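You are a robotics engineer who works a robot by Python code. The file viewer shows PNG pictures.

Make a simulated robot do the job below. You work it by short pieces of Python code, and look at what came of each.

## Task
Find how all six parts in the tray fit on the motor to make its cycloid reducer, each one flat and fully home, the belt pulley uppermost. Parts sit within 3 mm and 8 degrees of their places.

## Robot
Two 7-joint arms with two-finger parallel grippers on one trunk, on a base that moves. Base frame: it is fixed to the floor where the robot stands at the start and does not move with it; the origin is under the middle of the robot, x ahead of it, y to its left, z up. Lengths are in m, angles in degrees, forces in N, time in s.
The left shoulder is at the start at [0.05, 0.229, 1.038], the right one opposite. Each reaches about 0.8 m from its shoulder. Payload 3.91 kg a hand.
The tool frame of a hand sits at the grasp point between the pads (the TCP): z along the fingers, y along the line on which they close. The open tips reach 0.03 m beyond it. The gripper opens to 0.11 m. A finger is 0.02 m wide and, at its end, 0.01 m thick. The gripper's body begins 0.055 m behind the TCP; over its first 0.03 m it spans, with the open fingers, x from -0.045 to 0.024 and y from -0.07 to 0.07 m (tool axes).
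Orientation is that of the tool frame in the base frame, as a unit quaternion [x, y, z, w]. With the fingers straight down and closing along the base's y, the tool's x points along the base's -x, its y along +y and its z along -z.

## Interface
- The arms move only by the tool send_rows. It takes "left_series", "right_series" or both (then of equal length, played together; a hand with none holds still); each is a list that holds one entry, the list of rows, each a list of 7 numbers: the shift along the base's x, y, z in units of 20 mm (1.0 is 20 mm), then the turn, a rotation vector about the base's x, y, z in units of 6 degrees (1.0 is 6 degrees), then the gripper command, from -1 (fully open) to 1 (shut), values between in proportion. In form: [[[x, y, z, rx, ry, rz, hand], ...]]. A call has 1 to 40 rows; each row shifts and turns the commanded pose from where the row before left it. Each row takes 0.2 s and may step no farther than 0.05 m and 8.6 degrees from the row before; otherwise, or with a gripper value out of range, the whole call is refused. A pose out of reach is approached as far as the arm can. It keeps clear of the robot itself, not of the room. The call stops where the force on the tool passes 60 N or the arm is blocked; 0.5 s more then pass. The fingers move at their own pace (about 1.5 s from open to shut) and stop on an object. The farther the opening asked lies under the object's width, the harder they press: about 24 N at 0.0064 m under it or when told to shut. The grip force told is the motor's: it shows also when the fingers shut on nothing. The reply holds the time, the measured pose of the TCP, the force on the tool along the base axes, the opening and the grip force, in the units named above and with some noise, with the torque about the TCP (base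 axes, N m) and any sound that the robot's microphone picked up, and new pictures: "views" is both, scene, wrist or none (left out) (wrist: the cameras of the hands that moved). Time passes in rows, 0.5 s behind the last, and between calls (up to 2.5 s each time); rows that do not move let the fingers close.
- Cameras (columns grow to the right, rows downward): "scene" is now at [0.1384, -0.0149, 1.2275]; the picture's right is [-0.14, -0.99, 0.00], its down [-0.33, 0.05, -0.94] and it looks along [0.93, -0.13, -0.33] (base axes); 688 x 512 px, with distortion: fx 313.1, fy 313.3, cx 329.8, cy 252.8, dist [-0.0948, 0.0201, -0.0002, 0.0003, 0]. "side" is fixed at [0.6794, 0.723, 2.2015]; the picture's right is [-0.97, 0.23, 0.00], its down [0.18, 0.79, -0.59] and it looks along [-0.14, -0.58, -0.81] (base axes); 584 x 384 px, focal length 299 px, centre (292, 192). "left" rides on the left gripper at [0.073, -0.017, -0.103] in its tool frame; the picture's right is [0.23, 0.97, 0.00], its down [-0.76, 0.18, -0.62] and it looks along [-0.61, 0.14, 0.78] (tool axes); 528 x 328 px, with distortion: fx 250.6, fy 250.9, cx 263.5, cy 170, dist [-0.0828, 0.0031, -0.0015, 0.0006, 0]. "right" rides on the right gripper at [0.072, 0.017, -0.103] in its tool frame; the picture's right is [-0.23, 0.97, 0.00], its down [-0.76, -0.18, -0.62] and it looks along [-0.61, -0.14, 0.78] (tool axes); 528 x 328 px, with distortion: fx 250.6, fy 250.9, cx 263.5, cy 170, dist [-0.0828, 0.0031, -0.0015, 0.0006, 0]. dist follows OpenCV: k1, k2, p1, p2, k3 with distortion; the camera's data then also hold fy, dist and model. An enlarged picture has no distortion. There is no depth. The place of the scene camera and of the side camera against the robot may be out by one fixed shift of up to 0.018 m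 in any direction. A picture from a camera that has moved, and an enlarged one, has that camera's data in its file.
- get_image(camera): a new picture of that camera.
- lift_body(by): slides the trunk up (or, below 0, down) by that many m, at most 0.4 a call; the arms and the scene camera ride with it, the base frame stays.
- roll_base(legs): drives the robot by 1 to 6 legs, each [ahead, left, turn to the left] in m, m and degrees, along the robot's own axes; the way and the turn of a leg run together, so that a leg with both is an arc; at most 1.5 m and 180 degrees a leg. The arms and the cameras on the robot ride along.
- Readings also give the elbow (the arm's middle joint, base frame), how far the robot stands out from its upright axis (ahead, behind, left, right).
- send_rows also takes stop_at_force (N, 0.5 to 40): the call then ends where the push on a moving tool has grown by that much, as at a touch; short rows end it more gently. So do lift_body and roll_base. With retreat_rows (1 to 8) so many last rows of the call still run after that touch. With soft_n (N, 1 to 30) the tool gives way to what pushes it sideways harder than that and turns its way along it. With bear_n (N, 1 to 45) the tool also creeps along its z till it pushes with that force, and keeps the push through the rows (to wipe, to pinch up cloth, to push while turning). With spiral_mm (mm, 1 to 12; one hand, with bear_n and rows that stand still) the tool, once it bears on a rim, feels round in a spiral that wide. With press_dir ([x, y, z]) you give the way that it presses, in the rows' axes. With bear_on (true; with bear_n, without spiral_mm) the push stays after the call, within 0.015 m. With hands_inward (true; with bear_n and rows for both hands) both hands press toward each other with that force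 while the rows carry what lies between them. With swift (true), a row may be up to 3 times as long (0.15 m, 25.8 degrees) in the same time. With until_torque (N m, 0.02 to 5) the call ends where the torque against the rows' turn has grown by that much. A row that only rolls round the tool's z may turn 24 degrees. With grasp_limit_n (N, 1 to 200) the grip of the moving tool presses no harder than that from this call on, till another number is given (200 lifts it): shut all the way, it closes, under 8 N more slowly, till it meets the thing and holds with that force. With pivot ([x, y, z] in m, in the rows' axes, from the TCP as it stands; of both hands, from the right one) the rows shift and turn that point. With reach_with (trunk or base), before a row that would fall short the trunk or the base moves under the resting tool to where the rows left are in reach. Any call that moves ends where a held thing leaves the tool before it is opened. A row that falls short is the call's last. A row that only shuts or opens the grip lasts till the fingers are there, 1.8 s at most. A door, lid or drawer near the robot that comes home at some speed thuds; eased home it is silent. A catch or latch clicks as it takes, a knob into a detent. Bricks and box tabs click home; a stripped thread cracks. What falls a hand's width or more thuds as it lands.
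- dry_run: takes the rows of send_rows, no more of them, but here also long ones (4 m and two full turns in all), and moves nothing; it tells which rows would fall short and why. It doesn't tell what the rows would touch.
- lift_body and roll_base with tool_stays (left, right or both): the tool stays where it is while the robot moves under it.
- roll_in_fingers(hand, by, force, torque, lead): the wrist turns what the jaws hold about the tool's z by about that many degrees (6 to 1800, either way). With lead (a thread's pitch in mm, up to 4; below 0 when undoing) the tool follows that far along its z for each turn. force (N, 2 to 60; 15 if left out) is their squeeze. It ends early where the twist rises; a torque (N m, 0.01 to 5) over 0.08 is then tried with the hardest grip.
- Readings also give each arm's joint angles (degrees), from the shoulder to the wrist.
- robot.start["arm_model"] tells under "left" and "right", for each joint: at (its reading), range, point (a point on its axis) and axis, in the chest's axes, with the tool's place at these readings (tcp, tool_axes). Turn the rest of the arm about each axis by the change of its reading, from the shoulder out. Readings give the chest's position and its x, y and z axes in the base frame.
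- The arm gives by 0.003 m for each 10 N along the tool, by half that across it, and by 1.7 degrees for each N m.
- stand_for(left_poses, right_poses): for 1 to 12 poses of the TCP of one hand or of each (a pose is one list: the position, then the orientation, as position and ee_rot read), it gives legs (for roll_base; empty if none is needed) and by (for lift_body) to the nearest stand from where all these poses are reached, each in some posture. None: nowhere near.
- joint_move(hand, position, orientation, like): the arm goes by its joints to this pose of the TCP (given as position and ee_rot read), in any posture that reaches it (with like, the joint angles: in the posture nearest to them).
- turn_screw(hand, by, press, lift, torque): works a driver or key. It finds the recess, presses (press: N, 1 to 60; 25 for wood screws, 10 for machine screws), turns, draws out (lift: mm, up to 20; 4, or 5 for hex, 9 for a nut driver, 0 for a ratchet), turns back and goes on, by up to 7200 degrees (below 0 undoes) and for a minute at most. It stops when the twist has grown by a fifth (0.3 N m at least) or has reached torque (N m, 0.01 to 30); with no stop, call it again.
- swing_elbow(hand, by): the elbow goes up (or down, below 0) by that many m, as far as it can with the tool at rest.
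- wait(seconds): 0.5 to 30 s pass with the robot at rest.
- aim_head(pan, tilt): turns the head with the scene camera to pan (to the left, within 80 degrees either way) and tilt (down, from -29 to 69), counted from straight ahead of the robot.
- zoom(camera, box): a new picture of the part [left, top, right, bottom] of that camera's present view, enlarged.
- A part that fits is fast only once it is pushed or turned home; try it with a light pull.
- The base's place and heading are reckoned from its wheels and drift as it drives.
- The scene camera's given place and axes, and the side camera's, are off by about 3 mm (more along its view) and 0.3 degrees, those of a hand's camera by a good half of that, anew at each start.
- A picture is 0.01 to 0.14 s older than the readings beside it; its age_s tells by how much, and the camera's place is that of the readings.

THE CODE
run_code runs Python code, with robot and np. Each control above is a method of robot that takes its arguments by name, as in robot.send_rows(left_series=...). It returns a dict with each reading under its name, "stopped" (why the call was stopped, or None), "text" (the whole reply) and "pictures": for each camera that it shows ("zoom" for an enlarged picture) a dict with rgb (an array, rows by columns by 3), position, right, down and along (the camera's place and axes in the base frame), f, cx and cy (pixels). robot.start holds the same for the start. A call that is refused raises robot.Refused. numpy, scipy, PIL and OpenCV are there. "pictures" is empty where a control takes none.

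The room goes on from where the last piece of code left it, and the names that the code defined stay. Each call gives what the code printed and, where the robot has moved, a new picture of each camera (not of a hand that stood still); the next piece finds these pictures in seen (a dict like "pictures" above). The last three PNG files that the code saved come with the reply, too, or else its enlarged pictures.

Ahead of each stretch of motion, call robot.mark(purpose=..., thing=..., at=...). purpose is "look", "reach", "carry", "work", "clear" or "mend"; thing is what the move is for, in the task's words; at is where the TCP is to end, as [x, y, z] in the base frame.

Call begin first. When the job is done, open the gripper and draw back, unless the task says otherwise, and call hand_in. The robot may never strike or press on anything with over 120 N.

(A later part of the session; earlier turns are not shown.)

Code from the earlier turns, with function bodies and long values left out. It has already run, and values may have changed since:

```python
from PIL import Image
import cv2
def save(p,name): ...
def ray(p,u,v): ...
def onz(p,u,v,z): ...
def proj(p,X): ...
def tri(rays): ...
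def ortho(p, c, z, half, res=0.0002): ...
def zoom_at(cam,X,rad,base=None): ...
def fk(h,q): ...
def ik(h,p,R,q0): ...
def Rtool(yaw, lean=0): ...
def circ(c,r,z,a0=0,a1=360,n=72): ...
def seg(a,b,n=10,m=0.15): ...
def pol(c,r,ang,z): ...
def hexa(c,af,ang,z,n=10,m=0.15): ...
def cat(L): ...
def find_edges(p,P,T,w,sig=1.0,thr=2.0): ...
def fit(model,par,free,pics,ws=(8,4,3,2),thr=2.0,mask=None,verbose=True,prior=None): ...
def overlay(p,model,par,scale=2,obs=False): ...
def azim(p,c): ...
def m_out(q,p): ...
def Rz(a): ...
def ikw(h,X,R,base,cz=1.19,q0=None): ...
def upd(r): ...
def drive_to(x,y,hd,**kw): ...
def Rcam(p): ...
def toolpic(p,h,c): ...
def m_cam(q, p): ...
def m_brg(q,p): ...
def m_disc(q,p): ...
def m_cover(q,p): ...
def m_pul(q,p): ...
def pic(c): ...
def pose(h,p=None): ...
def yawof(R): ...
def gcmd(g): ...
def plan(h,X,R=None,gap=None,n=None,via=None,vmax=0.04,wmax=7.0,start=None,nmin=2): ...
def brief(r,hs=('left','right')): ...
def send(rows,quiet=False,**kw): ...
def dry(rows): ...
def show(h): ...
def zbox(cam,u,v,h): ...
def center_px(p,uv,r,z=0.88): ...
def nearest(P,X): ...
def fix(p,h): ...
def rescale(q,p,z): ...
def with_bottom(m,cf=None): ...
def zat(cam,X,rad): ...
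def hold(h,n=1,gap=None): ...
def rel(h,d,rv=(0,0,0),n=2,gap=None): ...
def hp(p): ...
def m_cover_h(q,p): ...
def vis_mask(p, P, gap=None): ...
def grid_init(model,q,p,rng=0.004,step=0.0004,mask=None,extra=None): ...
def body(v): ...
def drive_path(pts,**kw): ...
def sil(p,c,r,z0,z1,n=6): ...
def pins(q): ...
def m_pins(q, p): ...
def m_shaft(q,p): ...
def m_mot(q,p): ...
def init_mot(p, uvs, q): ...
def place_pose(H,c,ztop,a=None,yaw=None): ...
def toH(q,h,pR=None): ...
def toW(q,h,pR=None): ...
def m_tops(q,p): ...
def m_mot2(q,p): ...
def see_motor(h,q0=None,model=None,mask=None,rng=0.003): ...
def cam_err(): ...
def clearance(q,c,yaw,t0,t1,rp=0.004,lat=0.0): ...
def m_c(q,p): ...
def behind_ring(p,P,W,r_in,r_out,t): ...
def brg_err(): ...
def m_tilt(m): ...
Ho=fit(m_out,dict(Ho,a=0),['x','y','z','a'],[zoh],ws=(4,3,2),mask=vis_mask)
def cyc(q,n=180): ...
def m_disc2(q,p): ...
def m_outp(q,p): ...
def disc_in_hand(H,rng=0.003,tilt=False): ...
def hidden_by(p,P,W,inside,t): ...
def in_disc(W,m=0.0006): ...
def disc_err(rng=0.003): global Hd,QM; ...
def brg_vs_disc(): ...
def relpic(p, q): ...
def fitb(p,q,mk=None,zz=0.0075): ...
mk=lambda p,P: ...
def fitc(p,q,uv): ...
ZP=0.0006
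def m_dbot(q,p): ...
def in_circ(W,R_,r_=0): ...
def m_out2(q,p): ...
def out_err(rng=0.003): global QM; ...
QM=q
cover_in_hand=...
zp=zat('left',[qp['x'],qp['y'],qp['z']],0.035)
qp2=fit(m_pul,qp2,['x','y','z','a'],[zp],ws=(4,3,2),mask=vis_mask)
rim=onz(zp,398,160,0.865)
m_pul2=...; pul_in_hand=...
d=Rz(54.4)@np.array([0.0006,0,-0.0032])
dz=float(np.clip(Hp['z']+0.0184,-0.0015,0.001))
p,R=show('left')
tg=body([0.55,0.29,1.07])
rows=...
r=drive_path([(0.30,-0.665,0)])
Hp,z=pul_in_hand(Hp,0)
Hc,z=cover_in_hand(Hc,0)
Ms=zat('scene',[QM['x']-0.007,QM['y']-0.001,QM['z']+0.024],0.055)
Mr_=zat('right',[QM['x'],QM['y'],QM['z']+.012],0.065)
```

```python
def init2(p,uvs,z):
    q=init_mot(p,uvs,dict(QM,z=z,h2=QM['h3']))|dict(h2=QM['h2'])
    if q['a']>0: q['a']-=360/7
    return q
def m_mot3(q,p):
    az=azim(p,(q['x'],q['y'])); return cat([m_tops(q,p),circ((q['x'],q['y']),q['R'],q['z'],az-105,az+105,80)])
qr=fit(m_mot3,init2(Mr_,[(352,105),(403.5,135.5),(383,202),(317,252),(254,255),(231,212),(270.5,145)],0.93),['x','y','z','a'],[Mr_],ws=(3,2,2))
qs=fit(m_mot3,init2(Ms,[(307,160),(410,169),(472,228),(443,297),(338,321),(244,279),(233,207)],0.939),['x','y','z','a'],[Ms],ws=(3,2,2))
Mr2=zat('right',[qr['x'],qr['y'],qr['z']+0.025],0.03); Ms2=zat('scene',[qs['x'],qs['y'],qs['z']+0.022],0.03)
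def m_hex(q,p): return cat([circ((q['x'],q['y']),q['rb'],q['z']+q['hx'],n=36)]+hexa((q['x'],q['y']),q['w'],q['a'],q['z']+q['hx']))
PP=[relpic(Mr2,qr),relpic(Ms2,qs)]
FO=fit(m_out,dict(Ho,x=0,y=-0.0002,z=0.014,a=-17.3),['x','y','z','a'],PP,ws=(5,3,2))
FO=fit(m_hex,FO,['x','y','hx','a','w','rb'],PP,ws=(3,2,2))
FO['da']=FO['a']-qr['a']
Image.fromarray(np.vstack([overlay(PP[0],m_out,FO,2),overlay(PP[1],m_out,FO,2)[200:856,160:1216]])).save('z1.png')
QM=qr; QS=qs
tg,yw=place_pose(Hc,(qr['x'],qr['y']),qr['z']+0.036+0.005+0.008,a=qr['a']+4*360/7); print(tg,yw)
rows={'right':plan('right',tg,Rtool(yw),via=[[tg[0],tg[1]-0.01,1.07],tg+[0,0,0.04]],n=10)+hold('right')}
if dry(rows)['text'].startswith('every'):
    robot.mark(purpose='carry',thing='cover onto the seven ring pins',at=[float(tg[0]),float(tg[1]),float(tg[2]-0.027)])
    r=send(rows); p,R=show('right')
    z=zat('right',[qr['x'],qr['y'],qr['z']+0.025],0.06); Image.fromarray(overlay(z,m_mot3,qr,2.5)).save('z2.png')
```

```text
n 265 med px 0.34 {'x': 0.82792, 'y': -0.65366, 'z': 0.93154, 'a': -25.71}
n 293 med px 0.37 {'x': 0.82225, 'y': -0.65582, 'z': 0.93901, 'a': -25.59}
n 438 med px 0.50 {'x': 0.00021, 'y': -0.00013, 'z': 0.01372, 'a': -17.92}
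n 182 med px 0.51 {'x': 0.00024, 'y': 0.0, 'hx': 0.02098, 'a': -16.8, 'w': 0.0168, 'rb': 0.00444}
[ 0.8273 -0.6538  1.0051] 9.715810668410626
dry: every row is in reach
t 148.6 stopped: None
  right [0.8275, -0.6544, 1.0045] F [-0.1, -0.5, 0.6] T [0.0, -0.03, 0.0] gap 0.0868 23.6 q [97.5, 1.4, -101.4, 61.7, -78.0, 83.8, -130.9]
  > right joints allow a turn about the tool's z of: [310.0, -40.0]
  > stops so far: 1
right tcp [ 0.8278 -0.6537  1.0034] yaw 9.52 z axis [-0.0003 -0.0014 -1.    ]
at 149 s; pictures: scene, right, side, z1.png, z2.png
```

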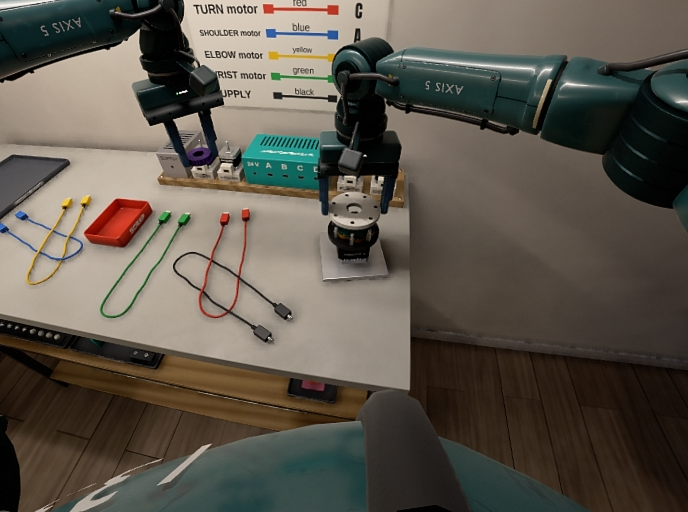

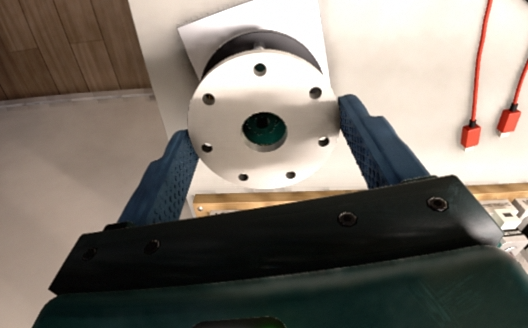

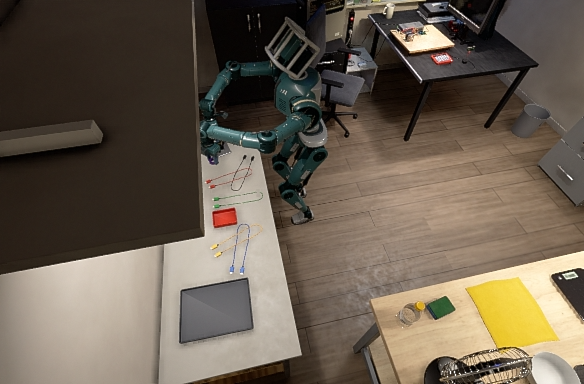

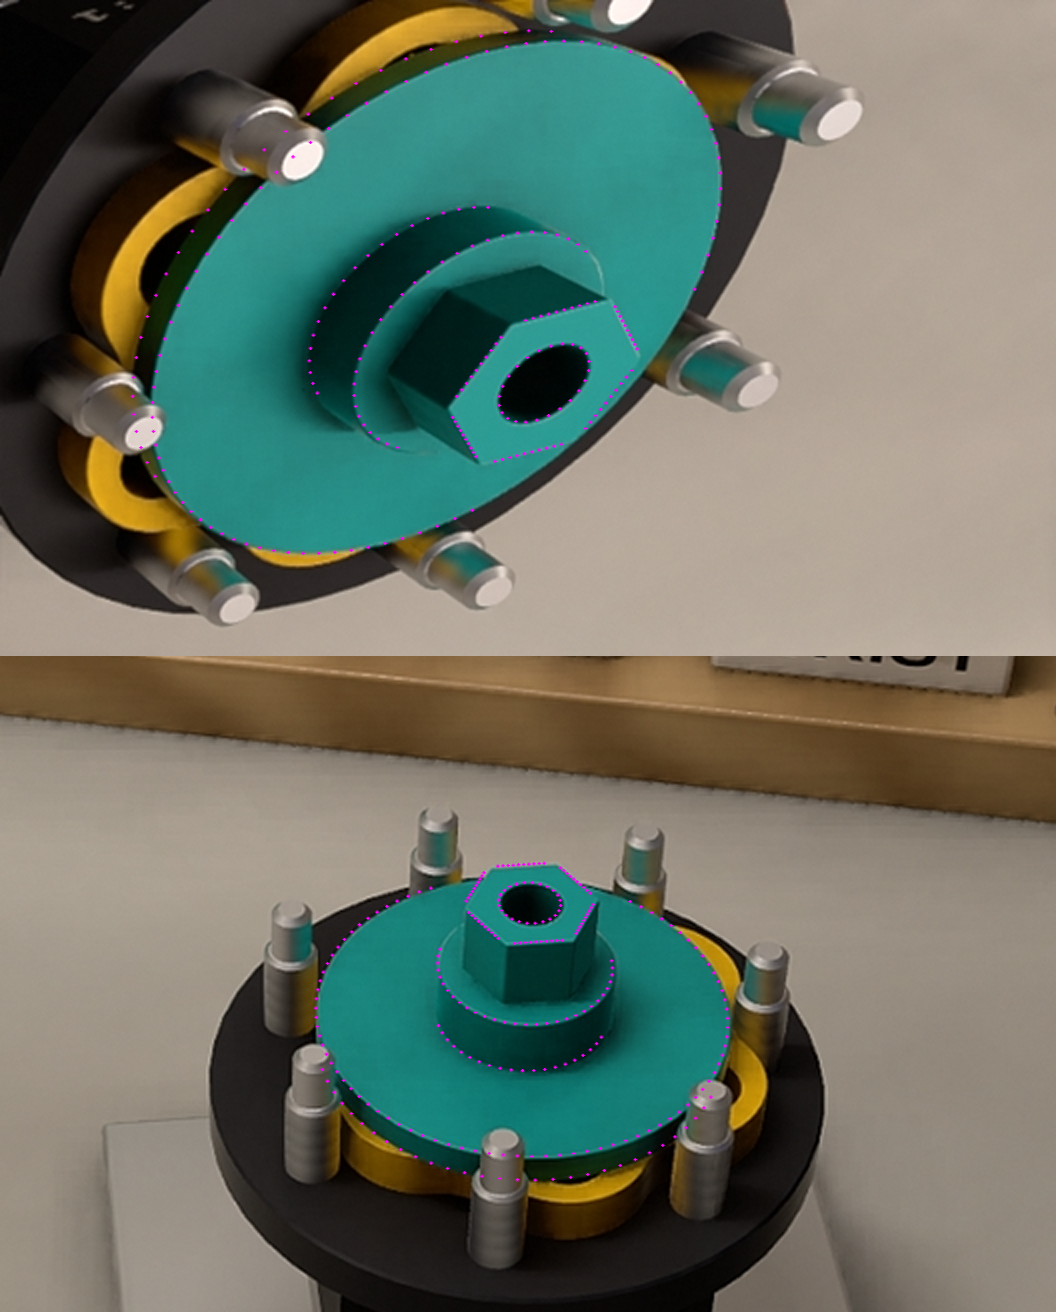

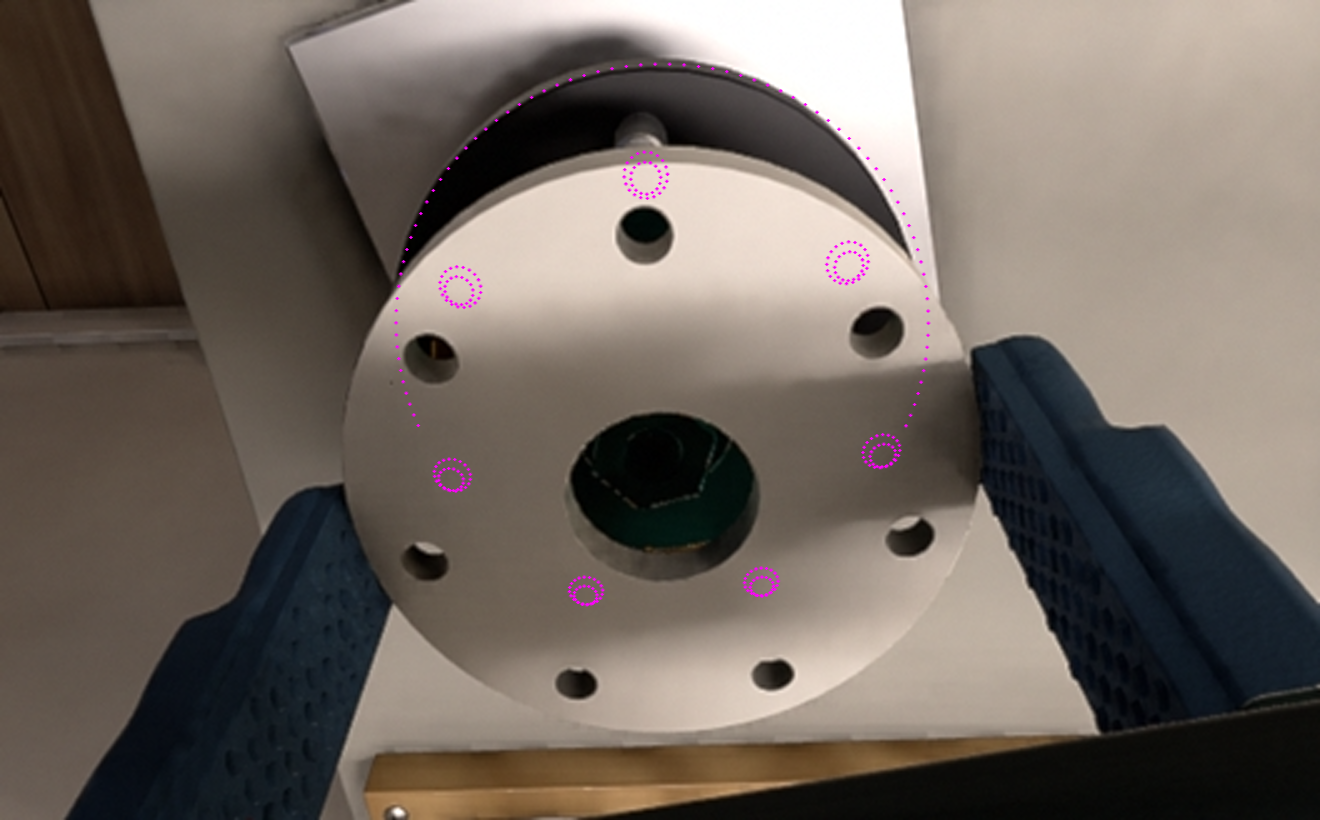

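```python
def gam(p,g=0.55): 
    o={k:v for k,v in p.items() if not k.startswith('_')}; o['rgb']=(255*(p['rgb']/255.)**g).astype(np.uint8); return o
def m_under(q,p):
    c=(q['x'],q['y']); az=azim(p,c); z=q['z']; L=[circ(c,q['R'],z,az-100,az+100,80),m_tops(q,p)]
    for cp in pins(q):
        if abs((np.degrees(np.arctan2(cp[1]-c[1],cp[0]-c[0]))-az+180)%360-180)<75:
            L+=sil(p,cp,0.004,z+0.002,z+0.013,10)+sil(p,cp,0.003,z+0.016,z+0.021,6)
    L.append(circ((c[0]+FO['x'],c[1]+FO['y']),FO['rb'],z+FO['z']+FO['hx'],n=48))
    return cat(L)
def cover_err(q0=None):
    global Hc,QM
    Hc,_=cover_in_hand(Hc,0); W=toW(Hc,'right')
    zw=gam(zat('right',[QM['x'],QM['y'],QM['z']+0.018],0.056)); zs=gam(zat('scene',[QS['x'],QS['y'],QS['z']+0.024],0.054),0.75)
    Ws=dict(W,ax=0,ay=0,**{k:W[k]-qr[k]+QS[k] for k in 'xyz'})
    Ws=grid_init(m_cover,Ws,zs,0.004,0.0003); Ws=fit(m_cover_h,Ws,['x','y','z','a'],[zs],ws=(3,2,2))
    qs2=grid_init(m_under,QS,zs,0.0015,0.0003,lambda p,P:~hidden_by(p,P,Ws,in_circ(Ws,0.0447,0.013),0.008))
    mkW=lambda p,P:~hidden_by(p,P,W,in_circ(W,0.0447,0.013),0.008)
    qw=grid_init(m_under,QM,zw,0.003,0.0002,mkW); qw=fit(m_under,qw,['x','y','z'],[zw],ws=(5,3,2),mask=mkW,thr=1)
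    qs2=fit(m_under,qs2,['x','y','z','a'],[zs],ws=(3,2),mask=lambda p,P:~hidden_by(p,P,Ws,in_circ(Ws,0.0447,0.013),0.008))
    print(' wrist only',1000*np.array([W[k]-qw[k] for k in 'xyz']),' scene only',1000*np.array([Ws[k]-qs2[k] for k in 'xyz']))
    PP=[relpic(zw,W),relpic(zs,Ws)]; O=dict(x=0,y=0,z=0); mk=lambda p,P:~hidden_by(p,P,O,in_circ(O,0.0447,0.013),0.008)
    q=fit(m_under,dict(qw,**{k:qw[k]-W[k] for k in 'xyz'}),['x','y','z'],PP,ws=(5,3,2,2),mask=mk,thr=1)
    e=-np.array([q['x'],q['y'],q['z']+0.008+ZP]); ea=((Ws['a']-QS['a'])+25.7)%(360/7)-25.7
    print('err mm',e*1000,'angle scene %.2f'%ea,'wrist %.2f'%(((W['a']-qr['a'])+25.7)%(360/7)-25.7))
    Image.fromarray(np.vstack([overlay(PP[0],m_under,q,2),overlay(PP[1],lambda q_,p:cat([m_under(q,p),m_cover(dict(Ws,**O),p)]),q,2)[100:920,160:1216]])).save('z1.png')
    return e,ea
e,ea=cover_err()
```

```text
n 268 med px 0.20 {'x': 0.00065, 'y': 4e-05, 'z': -0.0247, 'a': 170.29, 'ax': -0.02, 'ay': 0.19}
n 264 med px 0.27 {'x': 0.82074, 'y': -0.65493, 'z': 0.98868, 'a': 179.86}
n 91 med px 0.29 {'x': 0.82852, 'y': -0.65464, 'z': 0.9298}
n 261 med px 0.30 {'x': 0.82268, 'y': -0.65586, 'z': 0.93838, 'a': -25.61}
 wrist only [-0.1067  1.0558 48.8847]  scene only [-1.9379  0.9286 50.3057]
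n 365 med px 0.45 {'x': 0.00012, 'y': -0.00105, 'z': -0.04857}
err mm [-0.1153  1.048  39.9748] angle scene -0.26 wrist -0.19
at 149 s; pictures: z1.png
```

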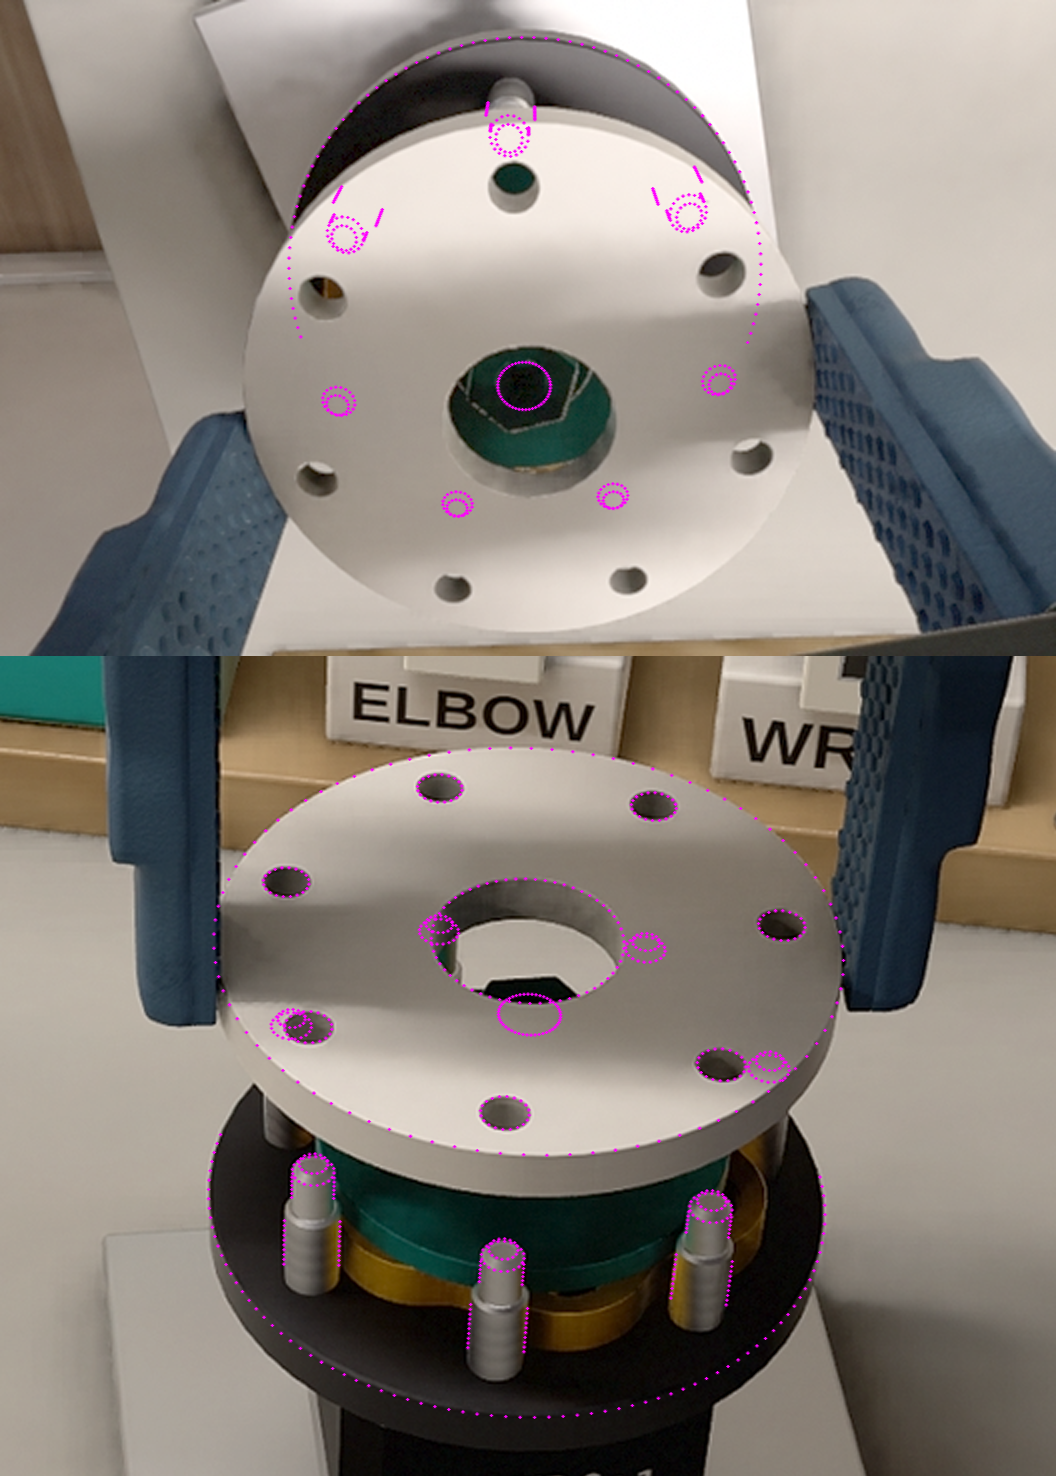

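```python
rows=rel('right',[-e[0],-e[1],-0.003],rv=[0,0,-ea],n=1)+rel('right',[0,0,0.0248-e[2]+0.003],n=3)+hold('right')
r=send({'right':rows},stop_at_force=3)
e,ea=cover_err()
```

```text
t 149.9 stopped: None
  right [0.8282, -0.6567, 0.9864] F [0.2, 0.0, -0.8] T [0.02, 0.02, -0.04] gap 0.0868 24.1 q [96.0, 1.5, -102.1, 61.7, -79.0, 82.4, -131.5]
  > right joints allow a turn about the tool's z of: [310.0, -40.0]
  > stops so far: 1
n 268 med px 0.18 {'x': 0.00063, 'y': 2e-05, 'z': -0.02464, 'a': 170.3, 'ax': 0.01, 'ay': 0.23}
n 270 med px 0.23 {'x': 0.82148, 'y': -0.65664, 'z': 0.97289, 'a': 180.35}
n 95 med px 0.36 {'x': 0.82762, 'y': -0.65502, 'z': 0.93053}
n 168 med px 0.32 {'x': 0.82333, 'y': -0.65601, 'z': 0.93776, 'a': -25.7}
 wrist only [ 0.6982 -0.5446 33.093 ]  scene only [-1.8422 -0.6345 35.1261]
n 268 med px 0.56 {'x': -0.00066, 'y': 0.00048, 'z': -0.03296}
err mm [ 0.6596 -0.4765 24.3617] angle scene 0.22 wrist 0.31
at 150 s; pictures: scene, right, side, z1.png
```

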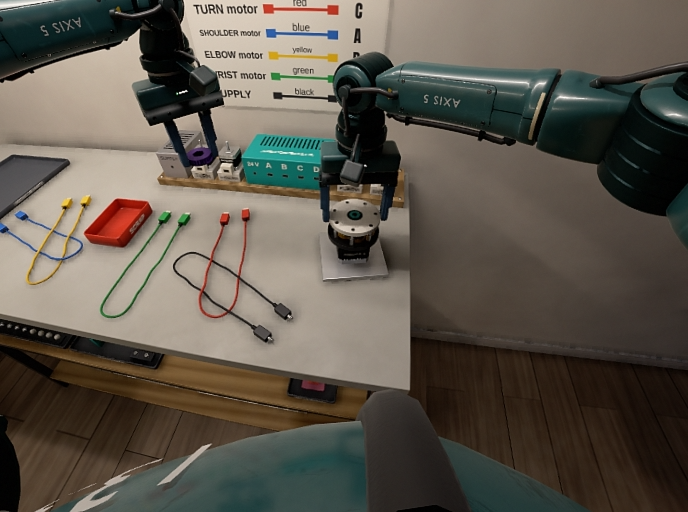

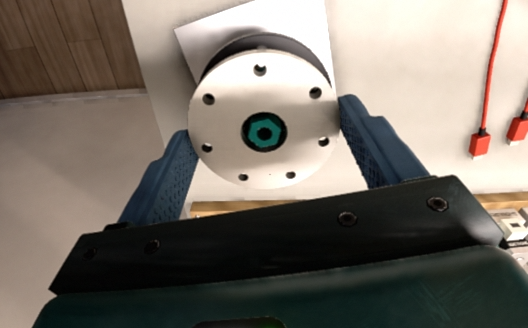

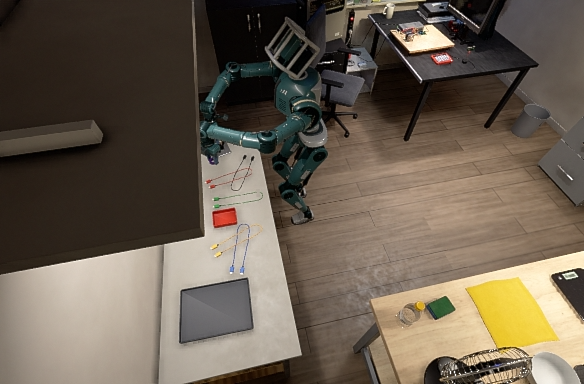

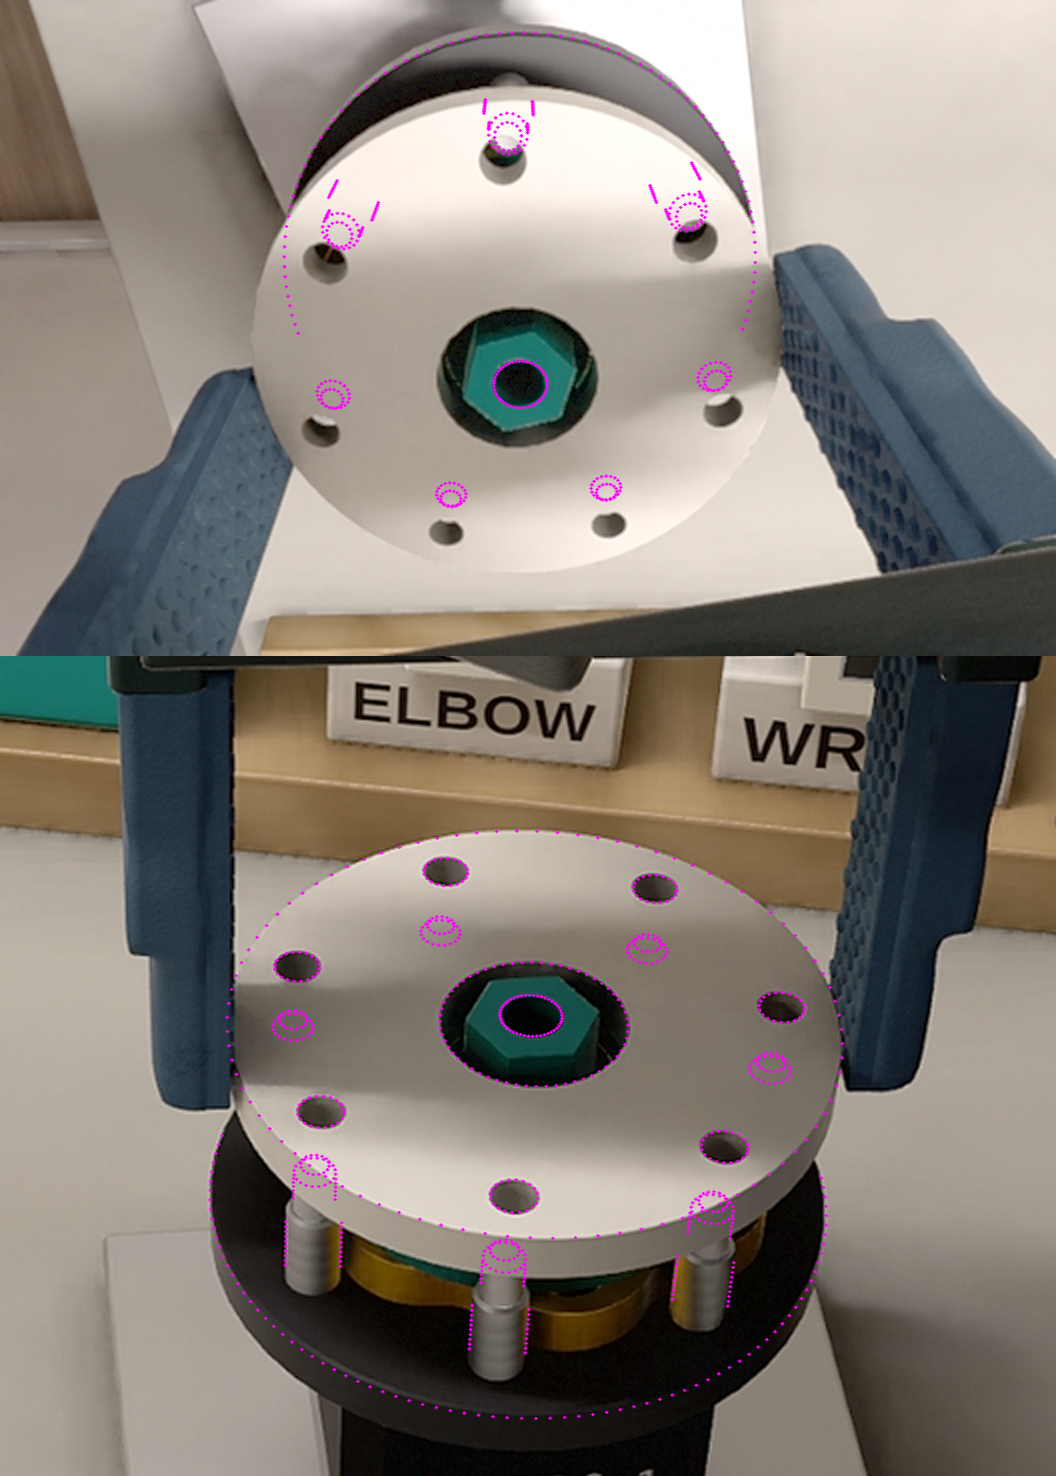

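```python
r=send({'right':rel('right',[-0.0006,0.00055,-0.0005],rv=[0,0,-0.2],n=1)+hold('right')})
e,ea=cover_err()
if np.hypot(e[0]-0.0001,e[1])<0.00045 and abs(ea)<0.5:
    r=send({'right':rel('right',[0,0,-0.004],n=3)+rel('right',[0,0,0.0138-e[2]+0.004],n=2)+hold('right')},stop_at_force=4)
    e,ea=cover_err()
```

```text
t 150.4 stopped: None
  right [0.8264, -0.6552, 0.9876] F [0.6, 0.8, -0.1] T [-0.04, 0.0, 0.0] gap 0.0868 23.8 q [96.0, 1.4, -102.1, 61.9, -78.9, 82.4, -131.2]
  > right joints allow a turn about the tool's z of: [310.0, -40.0]
  > stops so far: 1
n 265 med px 0.19 {'x': 0.00065, 'y': 1e-05, 'z': -0.02468, 'a': 170.29, 'ax': 0.01, 'ay': 0.2}
n 270 med px 0.21 {'x': 0.82023, 'y': -0.6552, 'z': 0.97319, 'a': 180.36}
n 90 med px 0.45 {'x': 0.82742, 'y': -0.65492, 'z': 0.93115}
n 162 med px 0.31 {'x': 0.82373, 'y': -0.65597, 'z': 0.93732, 'a': -25.86}
 wrist only [-0.6211  0.8373 33.4776]  scene only [-3.4993  0.7757 35.8764]
n 256 med px 0.57 {'x': 0.00069, 'y': -0.00089, 'z': -0.03342}
err mm [-0.6888  0.8856 24.8172] angle scene 0.23 wrist 0.21
at 150 s; pictures: scene, side, z1.png
```

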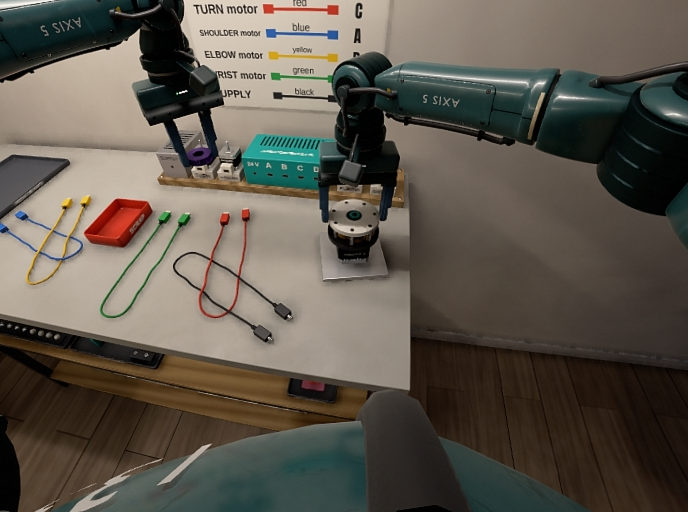

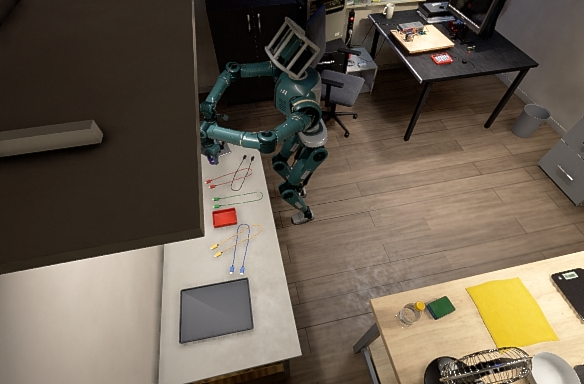

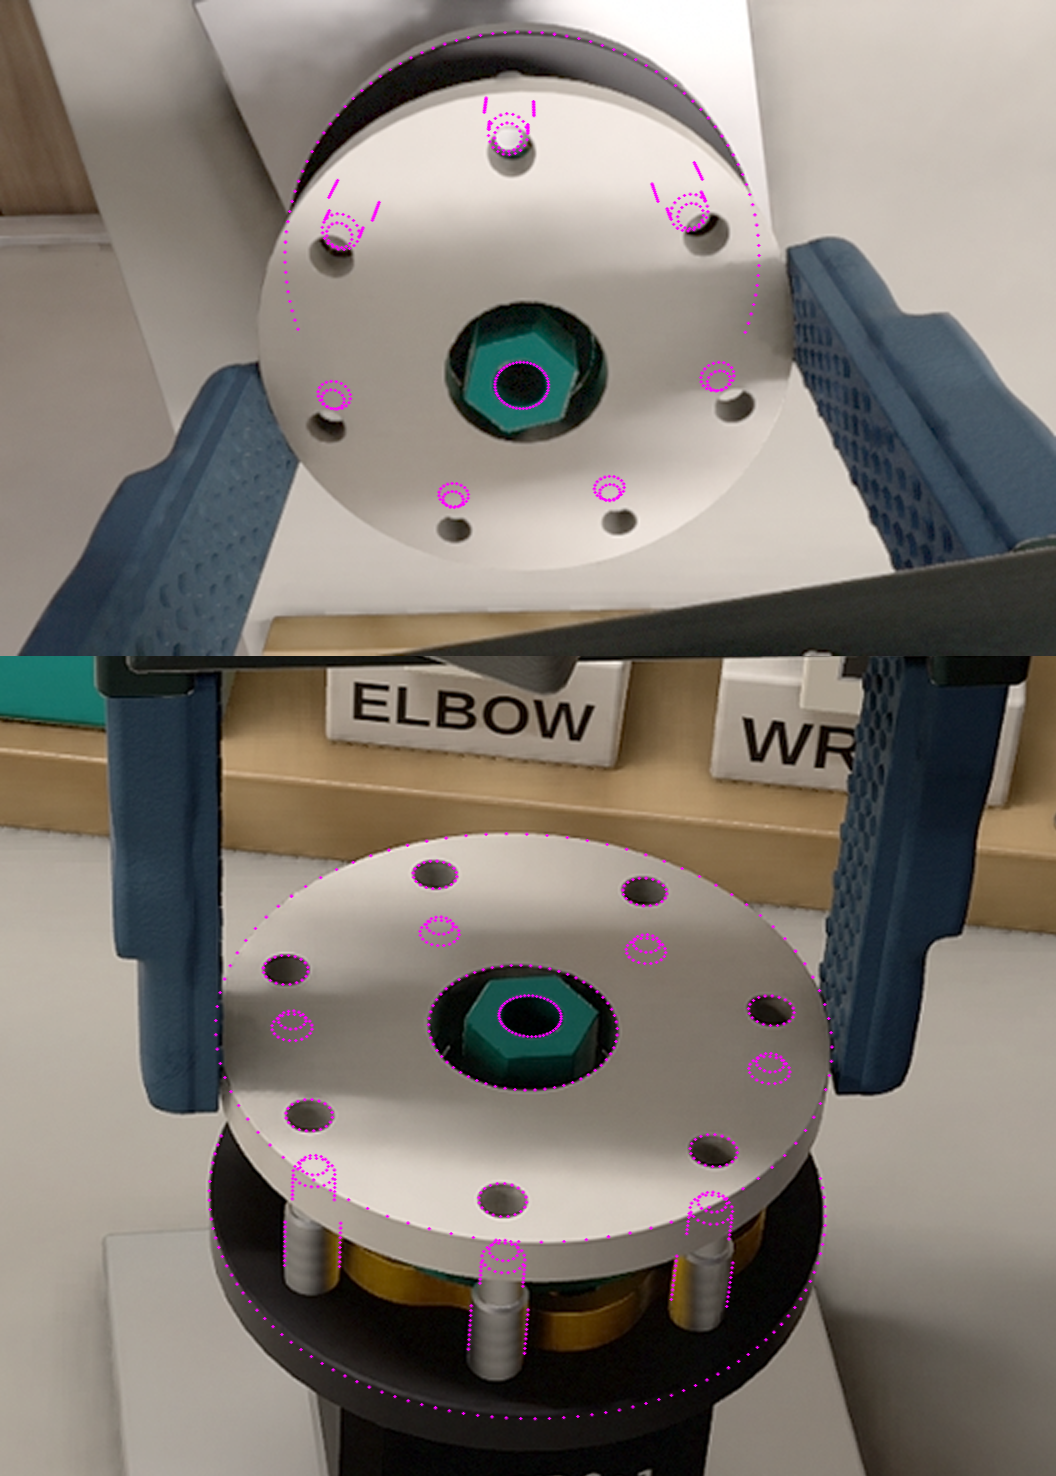

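```python
r=send({'right':rel('right',[0.00045,-0.0005,-0.0007],n=1)+rel('right',[0,0,-0.0036],n=4)+rel('right',[0,0,-0.006],n=2)+hold('right')},stop_at_force=4)
e,ea=cover_err()
```

```text
t 152.2 stopped: None
  right [0.8262, -0.6559, 0.9792] F [-0.4, 2.3, 2.4] T [0.03, 0.04, -0.05] gap 0.0868 23.9 q [95.1, 1.5, -102.5, 61.8, -79.5, 81.5, -131.3]
  > right joints allow a turn about the tool's z of: [310.0, -40.0]
  > stops so far: 1
n 248 med px 0.25 {'x': 0.00059, 'y': 7e-05, 'z': -0.0246, 'a': 170.28, 'ax': -0.06, 'ay': 0.34}
n 257 med px 0.28 {'x': 0.82079, 'y': -0.65618, 'z': 0.96397, 'a': 180.27}
n 91 med px 0.39 {'x': 0.82763, 'y': -0.65502, 'z': 0.93138}
n 125 med px 0.22 {'x': 0.8234, 'y': -0.65599, 'z': 0.93782, 'a': -25.74}
 wrist only [-0.1017 -0.1286 24.013 ]  scene only [-2.603  -0.1902 26.1514]
n 224 med px 0.57 {'x': 0.00013, 'y': 9e-05, 'z': -0.02359}
err mm [-0.1257 -0.0876 14.9895] angle scene 0.15 wrist 0.23
at 152 s; pictures: scene, right, side, z1.png
```

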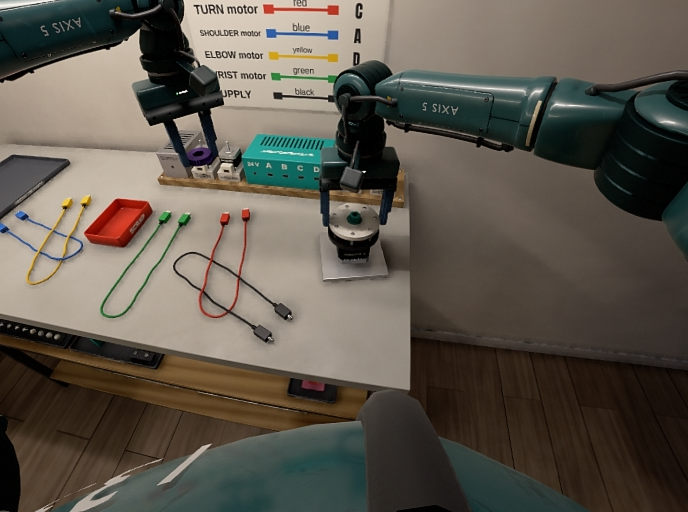

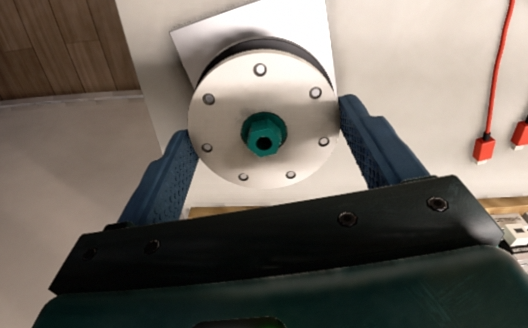

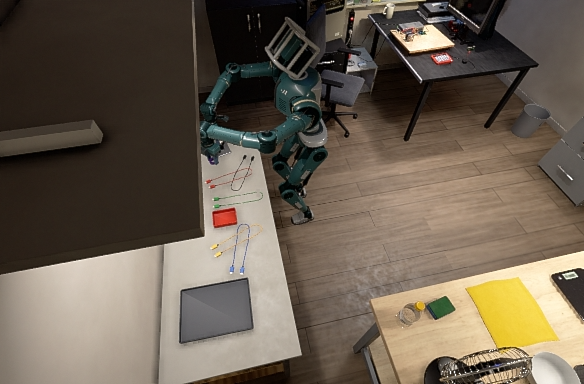

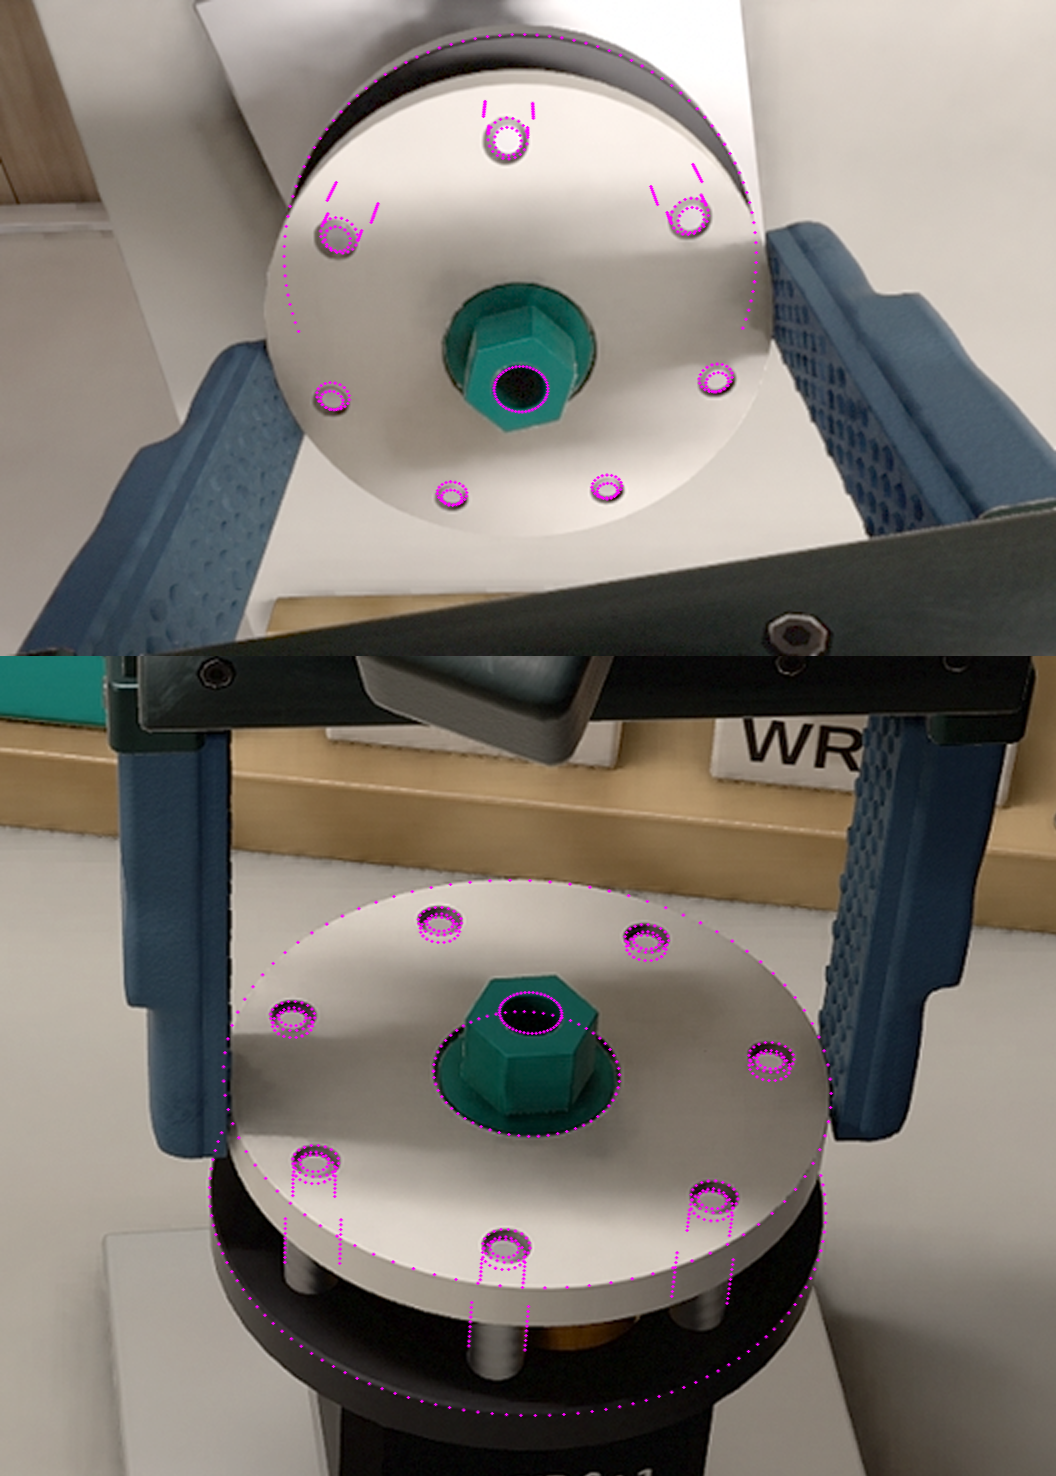

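```python
p,R=pose('right')
robot.mark(purpose='work',thing='press the cover home',at=[float(p[0]),float(p[1]),float(p[2]-0.001)])
r=send({'right':rel('right',[0,0.0006,-0.0042],n=2)+hold('right',1)})
e,ea=cover_err()
assert r['right_force'][2]>5
robot.mark(purpose='clear',thing='cover',at=[0.79,-0.86,1.07])
r=send({'right':rel('right',[0,0,0.004],n=1)+rel('right',[0,0,0.001],n=1,gap=0.105)})
p,R=pose('right')
z0=zat('right',[QM['x'],QM['y'],QM['z']+0.022],0.046)
W=grid_init(m_cover,dict(toW(Hc,'right'),ax=0,ay=0),z0,0.0015,0.0002); W=fit(m_tilt(m_cover),W,['x','y','z','a','ax','ay'],[z0],ws=(3,2,2))
Image.fromarray(cv2.resize(z0['rgb'],None,fx=2.5,fy=2.5,interpolation=cv2.INTER_CUBIC)).save('z1.png')
Hp,z=pul_in_hand(dict(Hp,x=0.0001,y=0,z=-0.0188,ax=0,ay=0,a=-60),0,['x','y','a'])
Image.fromarray(overlay(gam(z),m_pul2,Hp,2)).save('z2.png')
```

```text
t 152.9 stopped: None
  right [0.8269, -0.6556, 0.9768] F [-0.7, -0.1, 8.1] T [-0.02, 0.0, 0.04] gap 0.0868 23.8 q [94.9, 1.4, -102.5, 61.6, -79.6, 81.5, -131.3]
  > right joints allow a turn about the tool's z of: [310.0, -40.0]
  > heard: snap
  > stops so far: 1
n 257 med px 0.30 {'x': 0.00057, 'y': 8e-05, 'z': -0.02442, 'a': 170.27, 'ax': -0.05, 'ay': 0.66}
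n 248 med px 0.32 {'x': 0.82028, 'y': -0.65598, 'z': 0.96334, 'a': 180.28}
n 92 med px 0.31 {'x': 0.8296, 'y': -0.65548, 'z': 0.93124}
n 125 med px 0.20 {'x': 0.82339, 'y': -0.65604, 'z': 0.93772, 'a': -25.77}
 wrist only [-0.1633  0.1415 23.4116]  scene only [-3.1067  0.0561 25.6216]
n 428 med px 0.41 {'x': 0.0001, 'y': -0.0001, 'z': -0.02311}
err mm [-0.0976  0.1028 14.5133] angle scene 0.16 wrist 0.14
t 154.0 stopped: None
  right [0.8274, -0.655, 0.979] F [0.7, -0.5, 0.1] T [-0.01, 0.02, 0.01] gap 0.1049 0.0 q [95.1, 1.3, -102.5, 61.8, -79.6, 81.5, -131.1]
  > right joints allow a turn about the tool's z of: [310.0, -40.0]
  > stops so far: 1
n 274 med px 0.29 {'x': 0.8278, 'y': -0.6541, 'z': 0.95401, 'a': 180.18, 'ax': -0.13, 'ay': 0.45}
n 108 med px 0.53 {'x': 0.0001, 'y': -5e-05, 'a': -58.95}
at 154 s; pictures: scene, right, side, z1.png, z2.png
```

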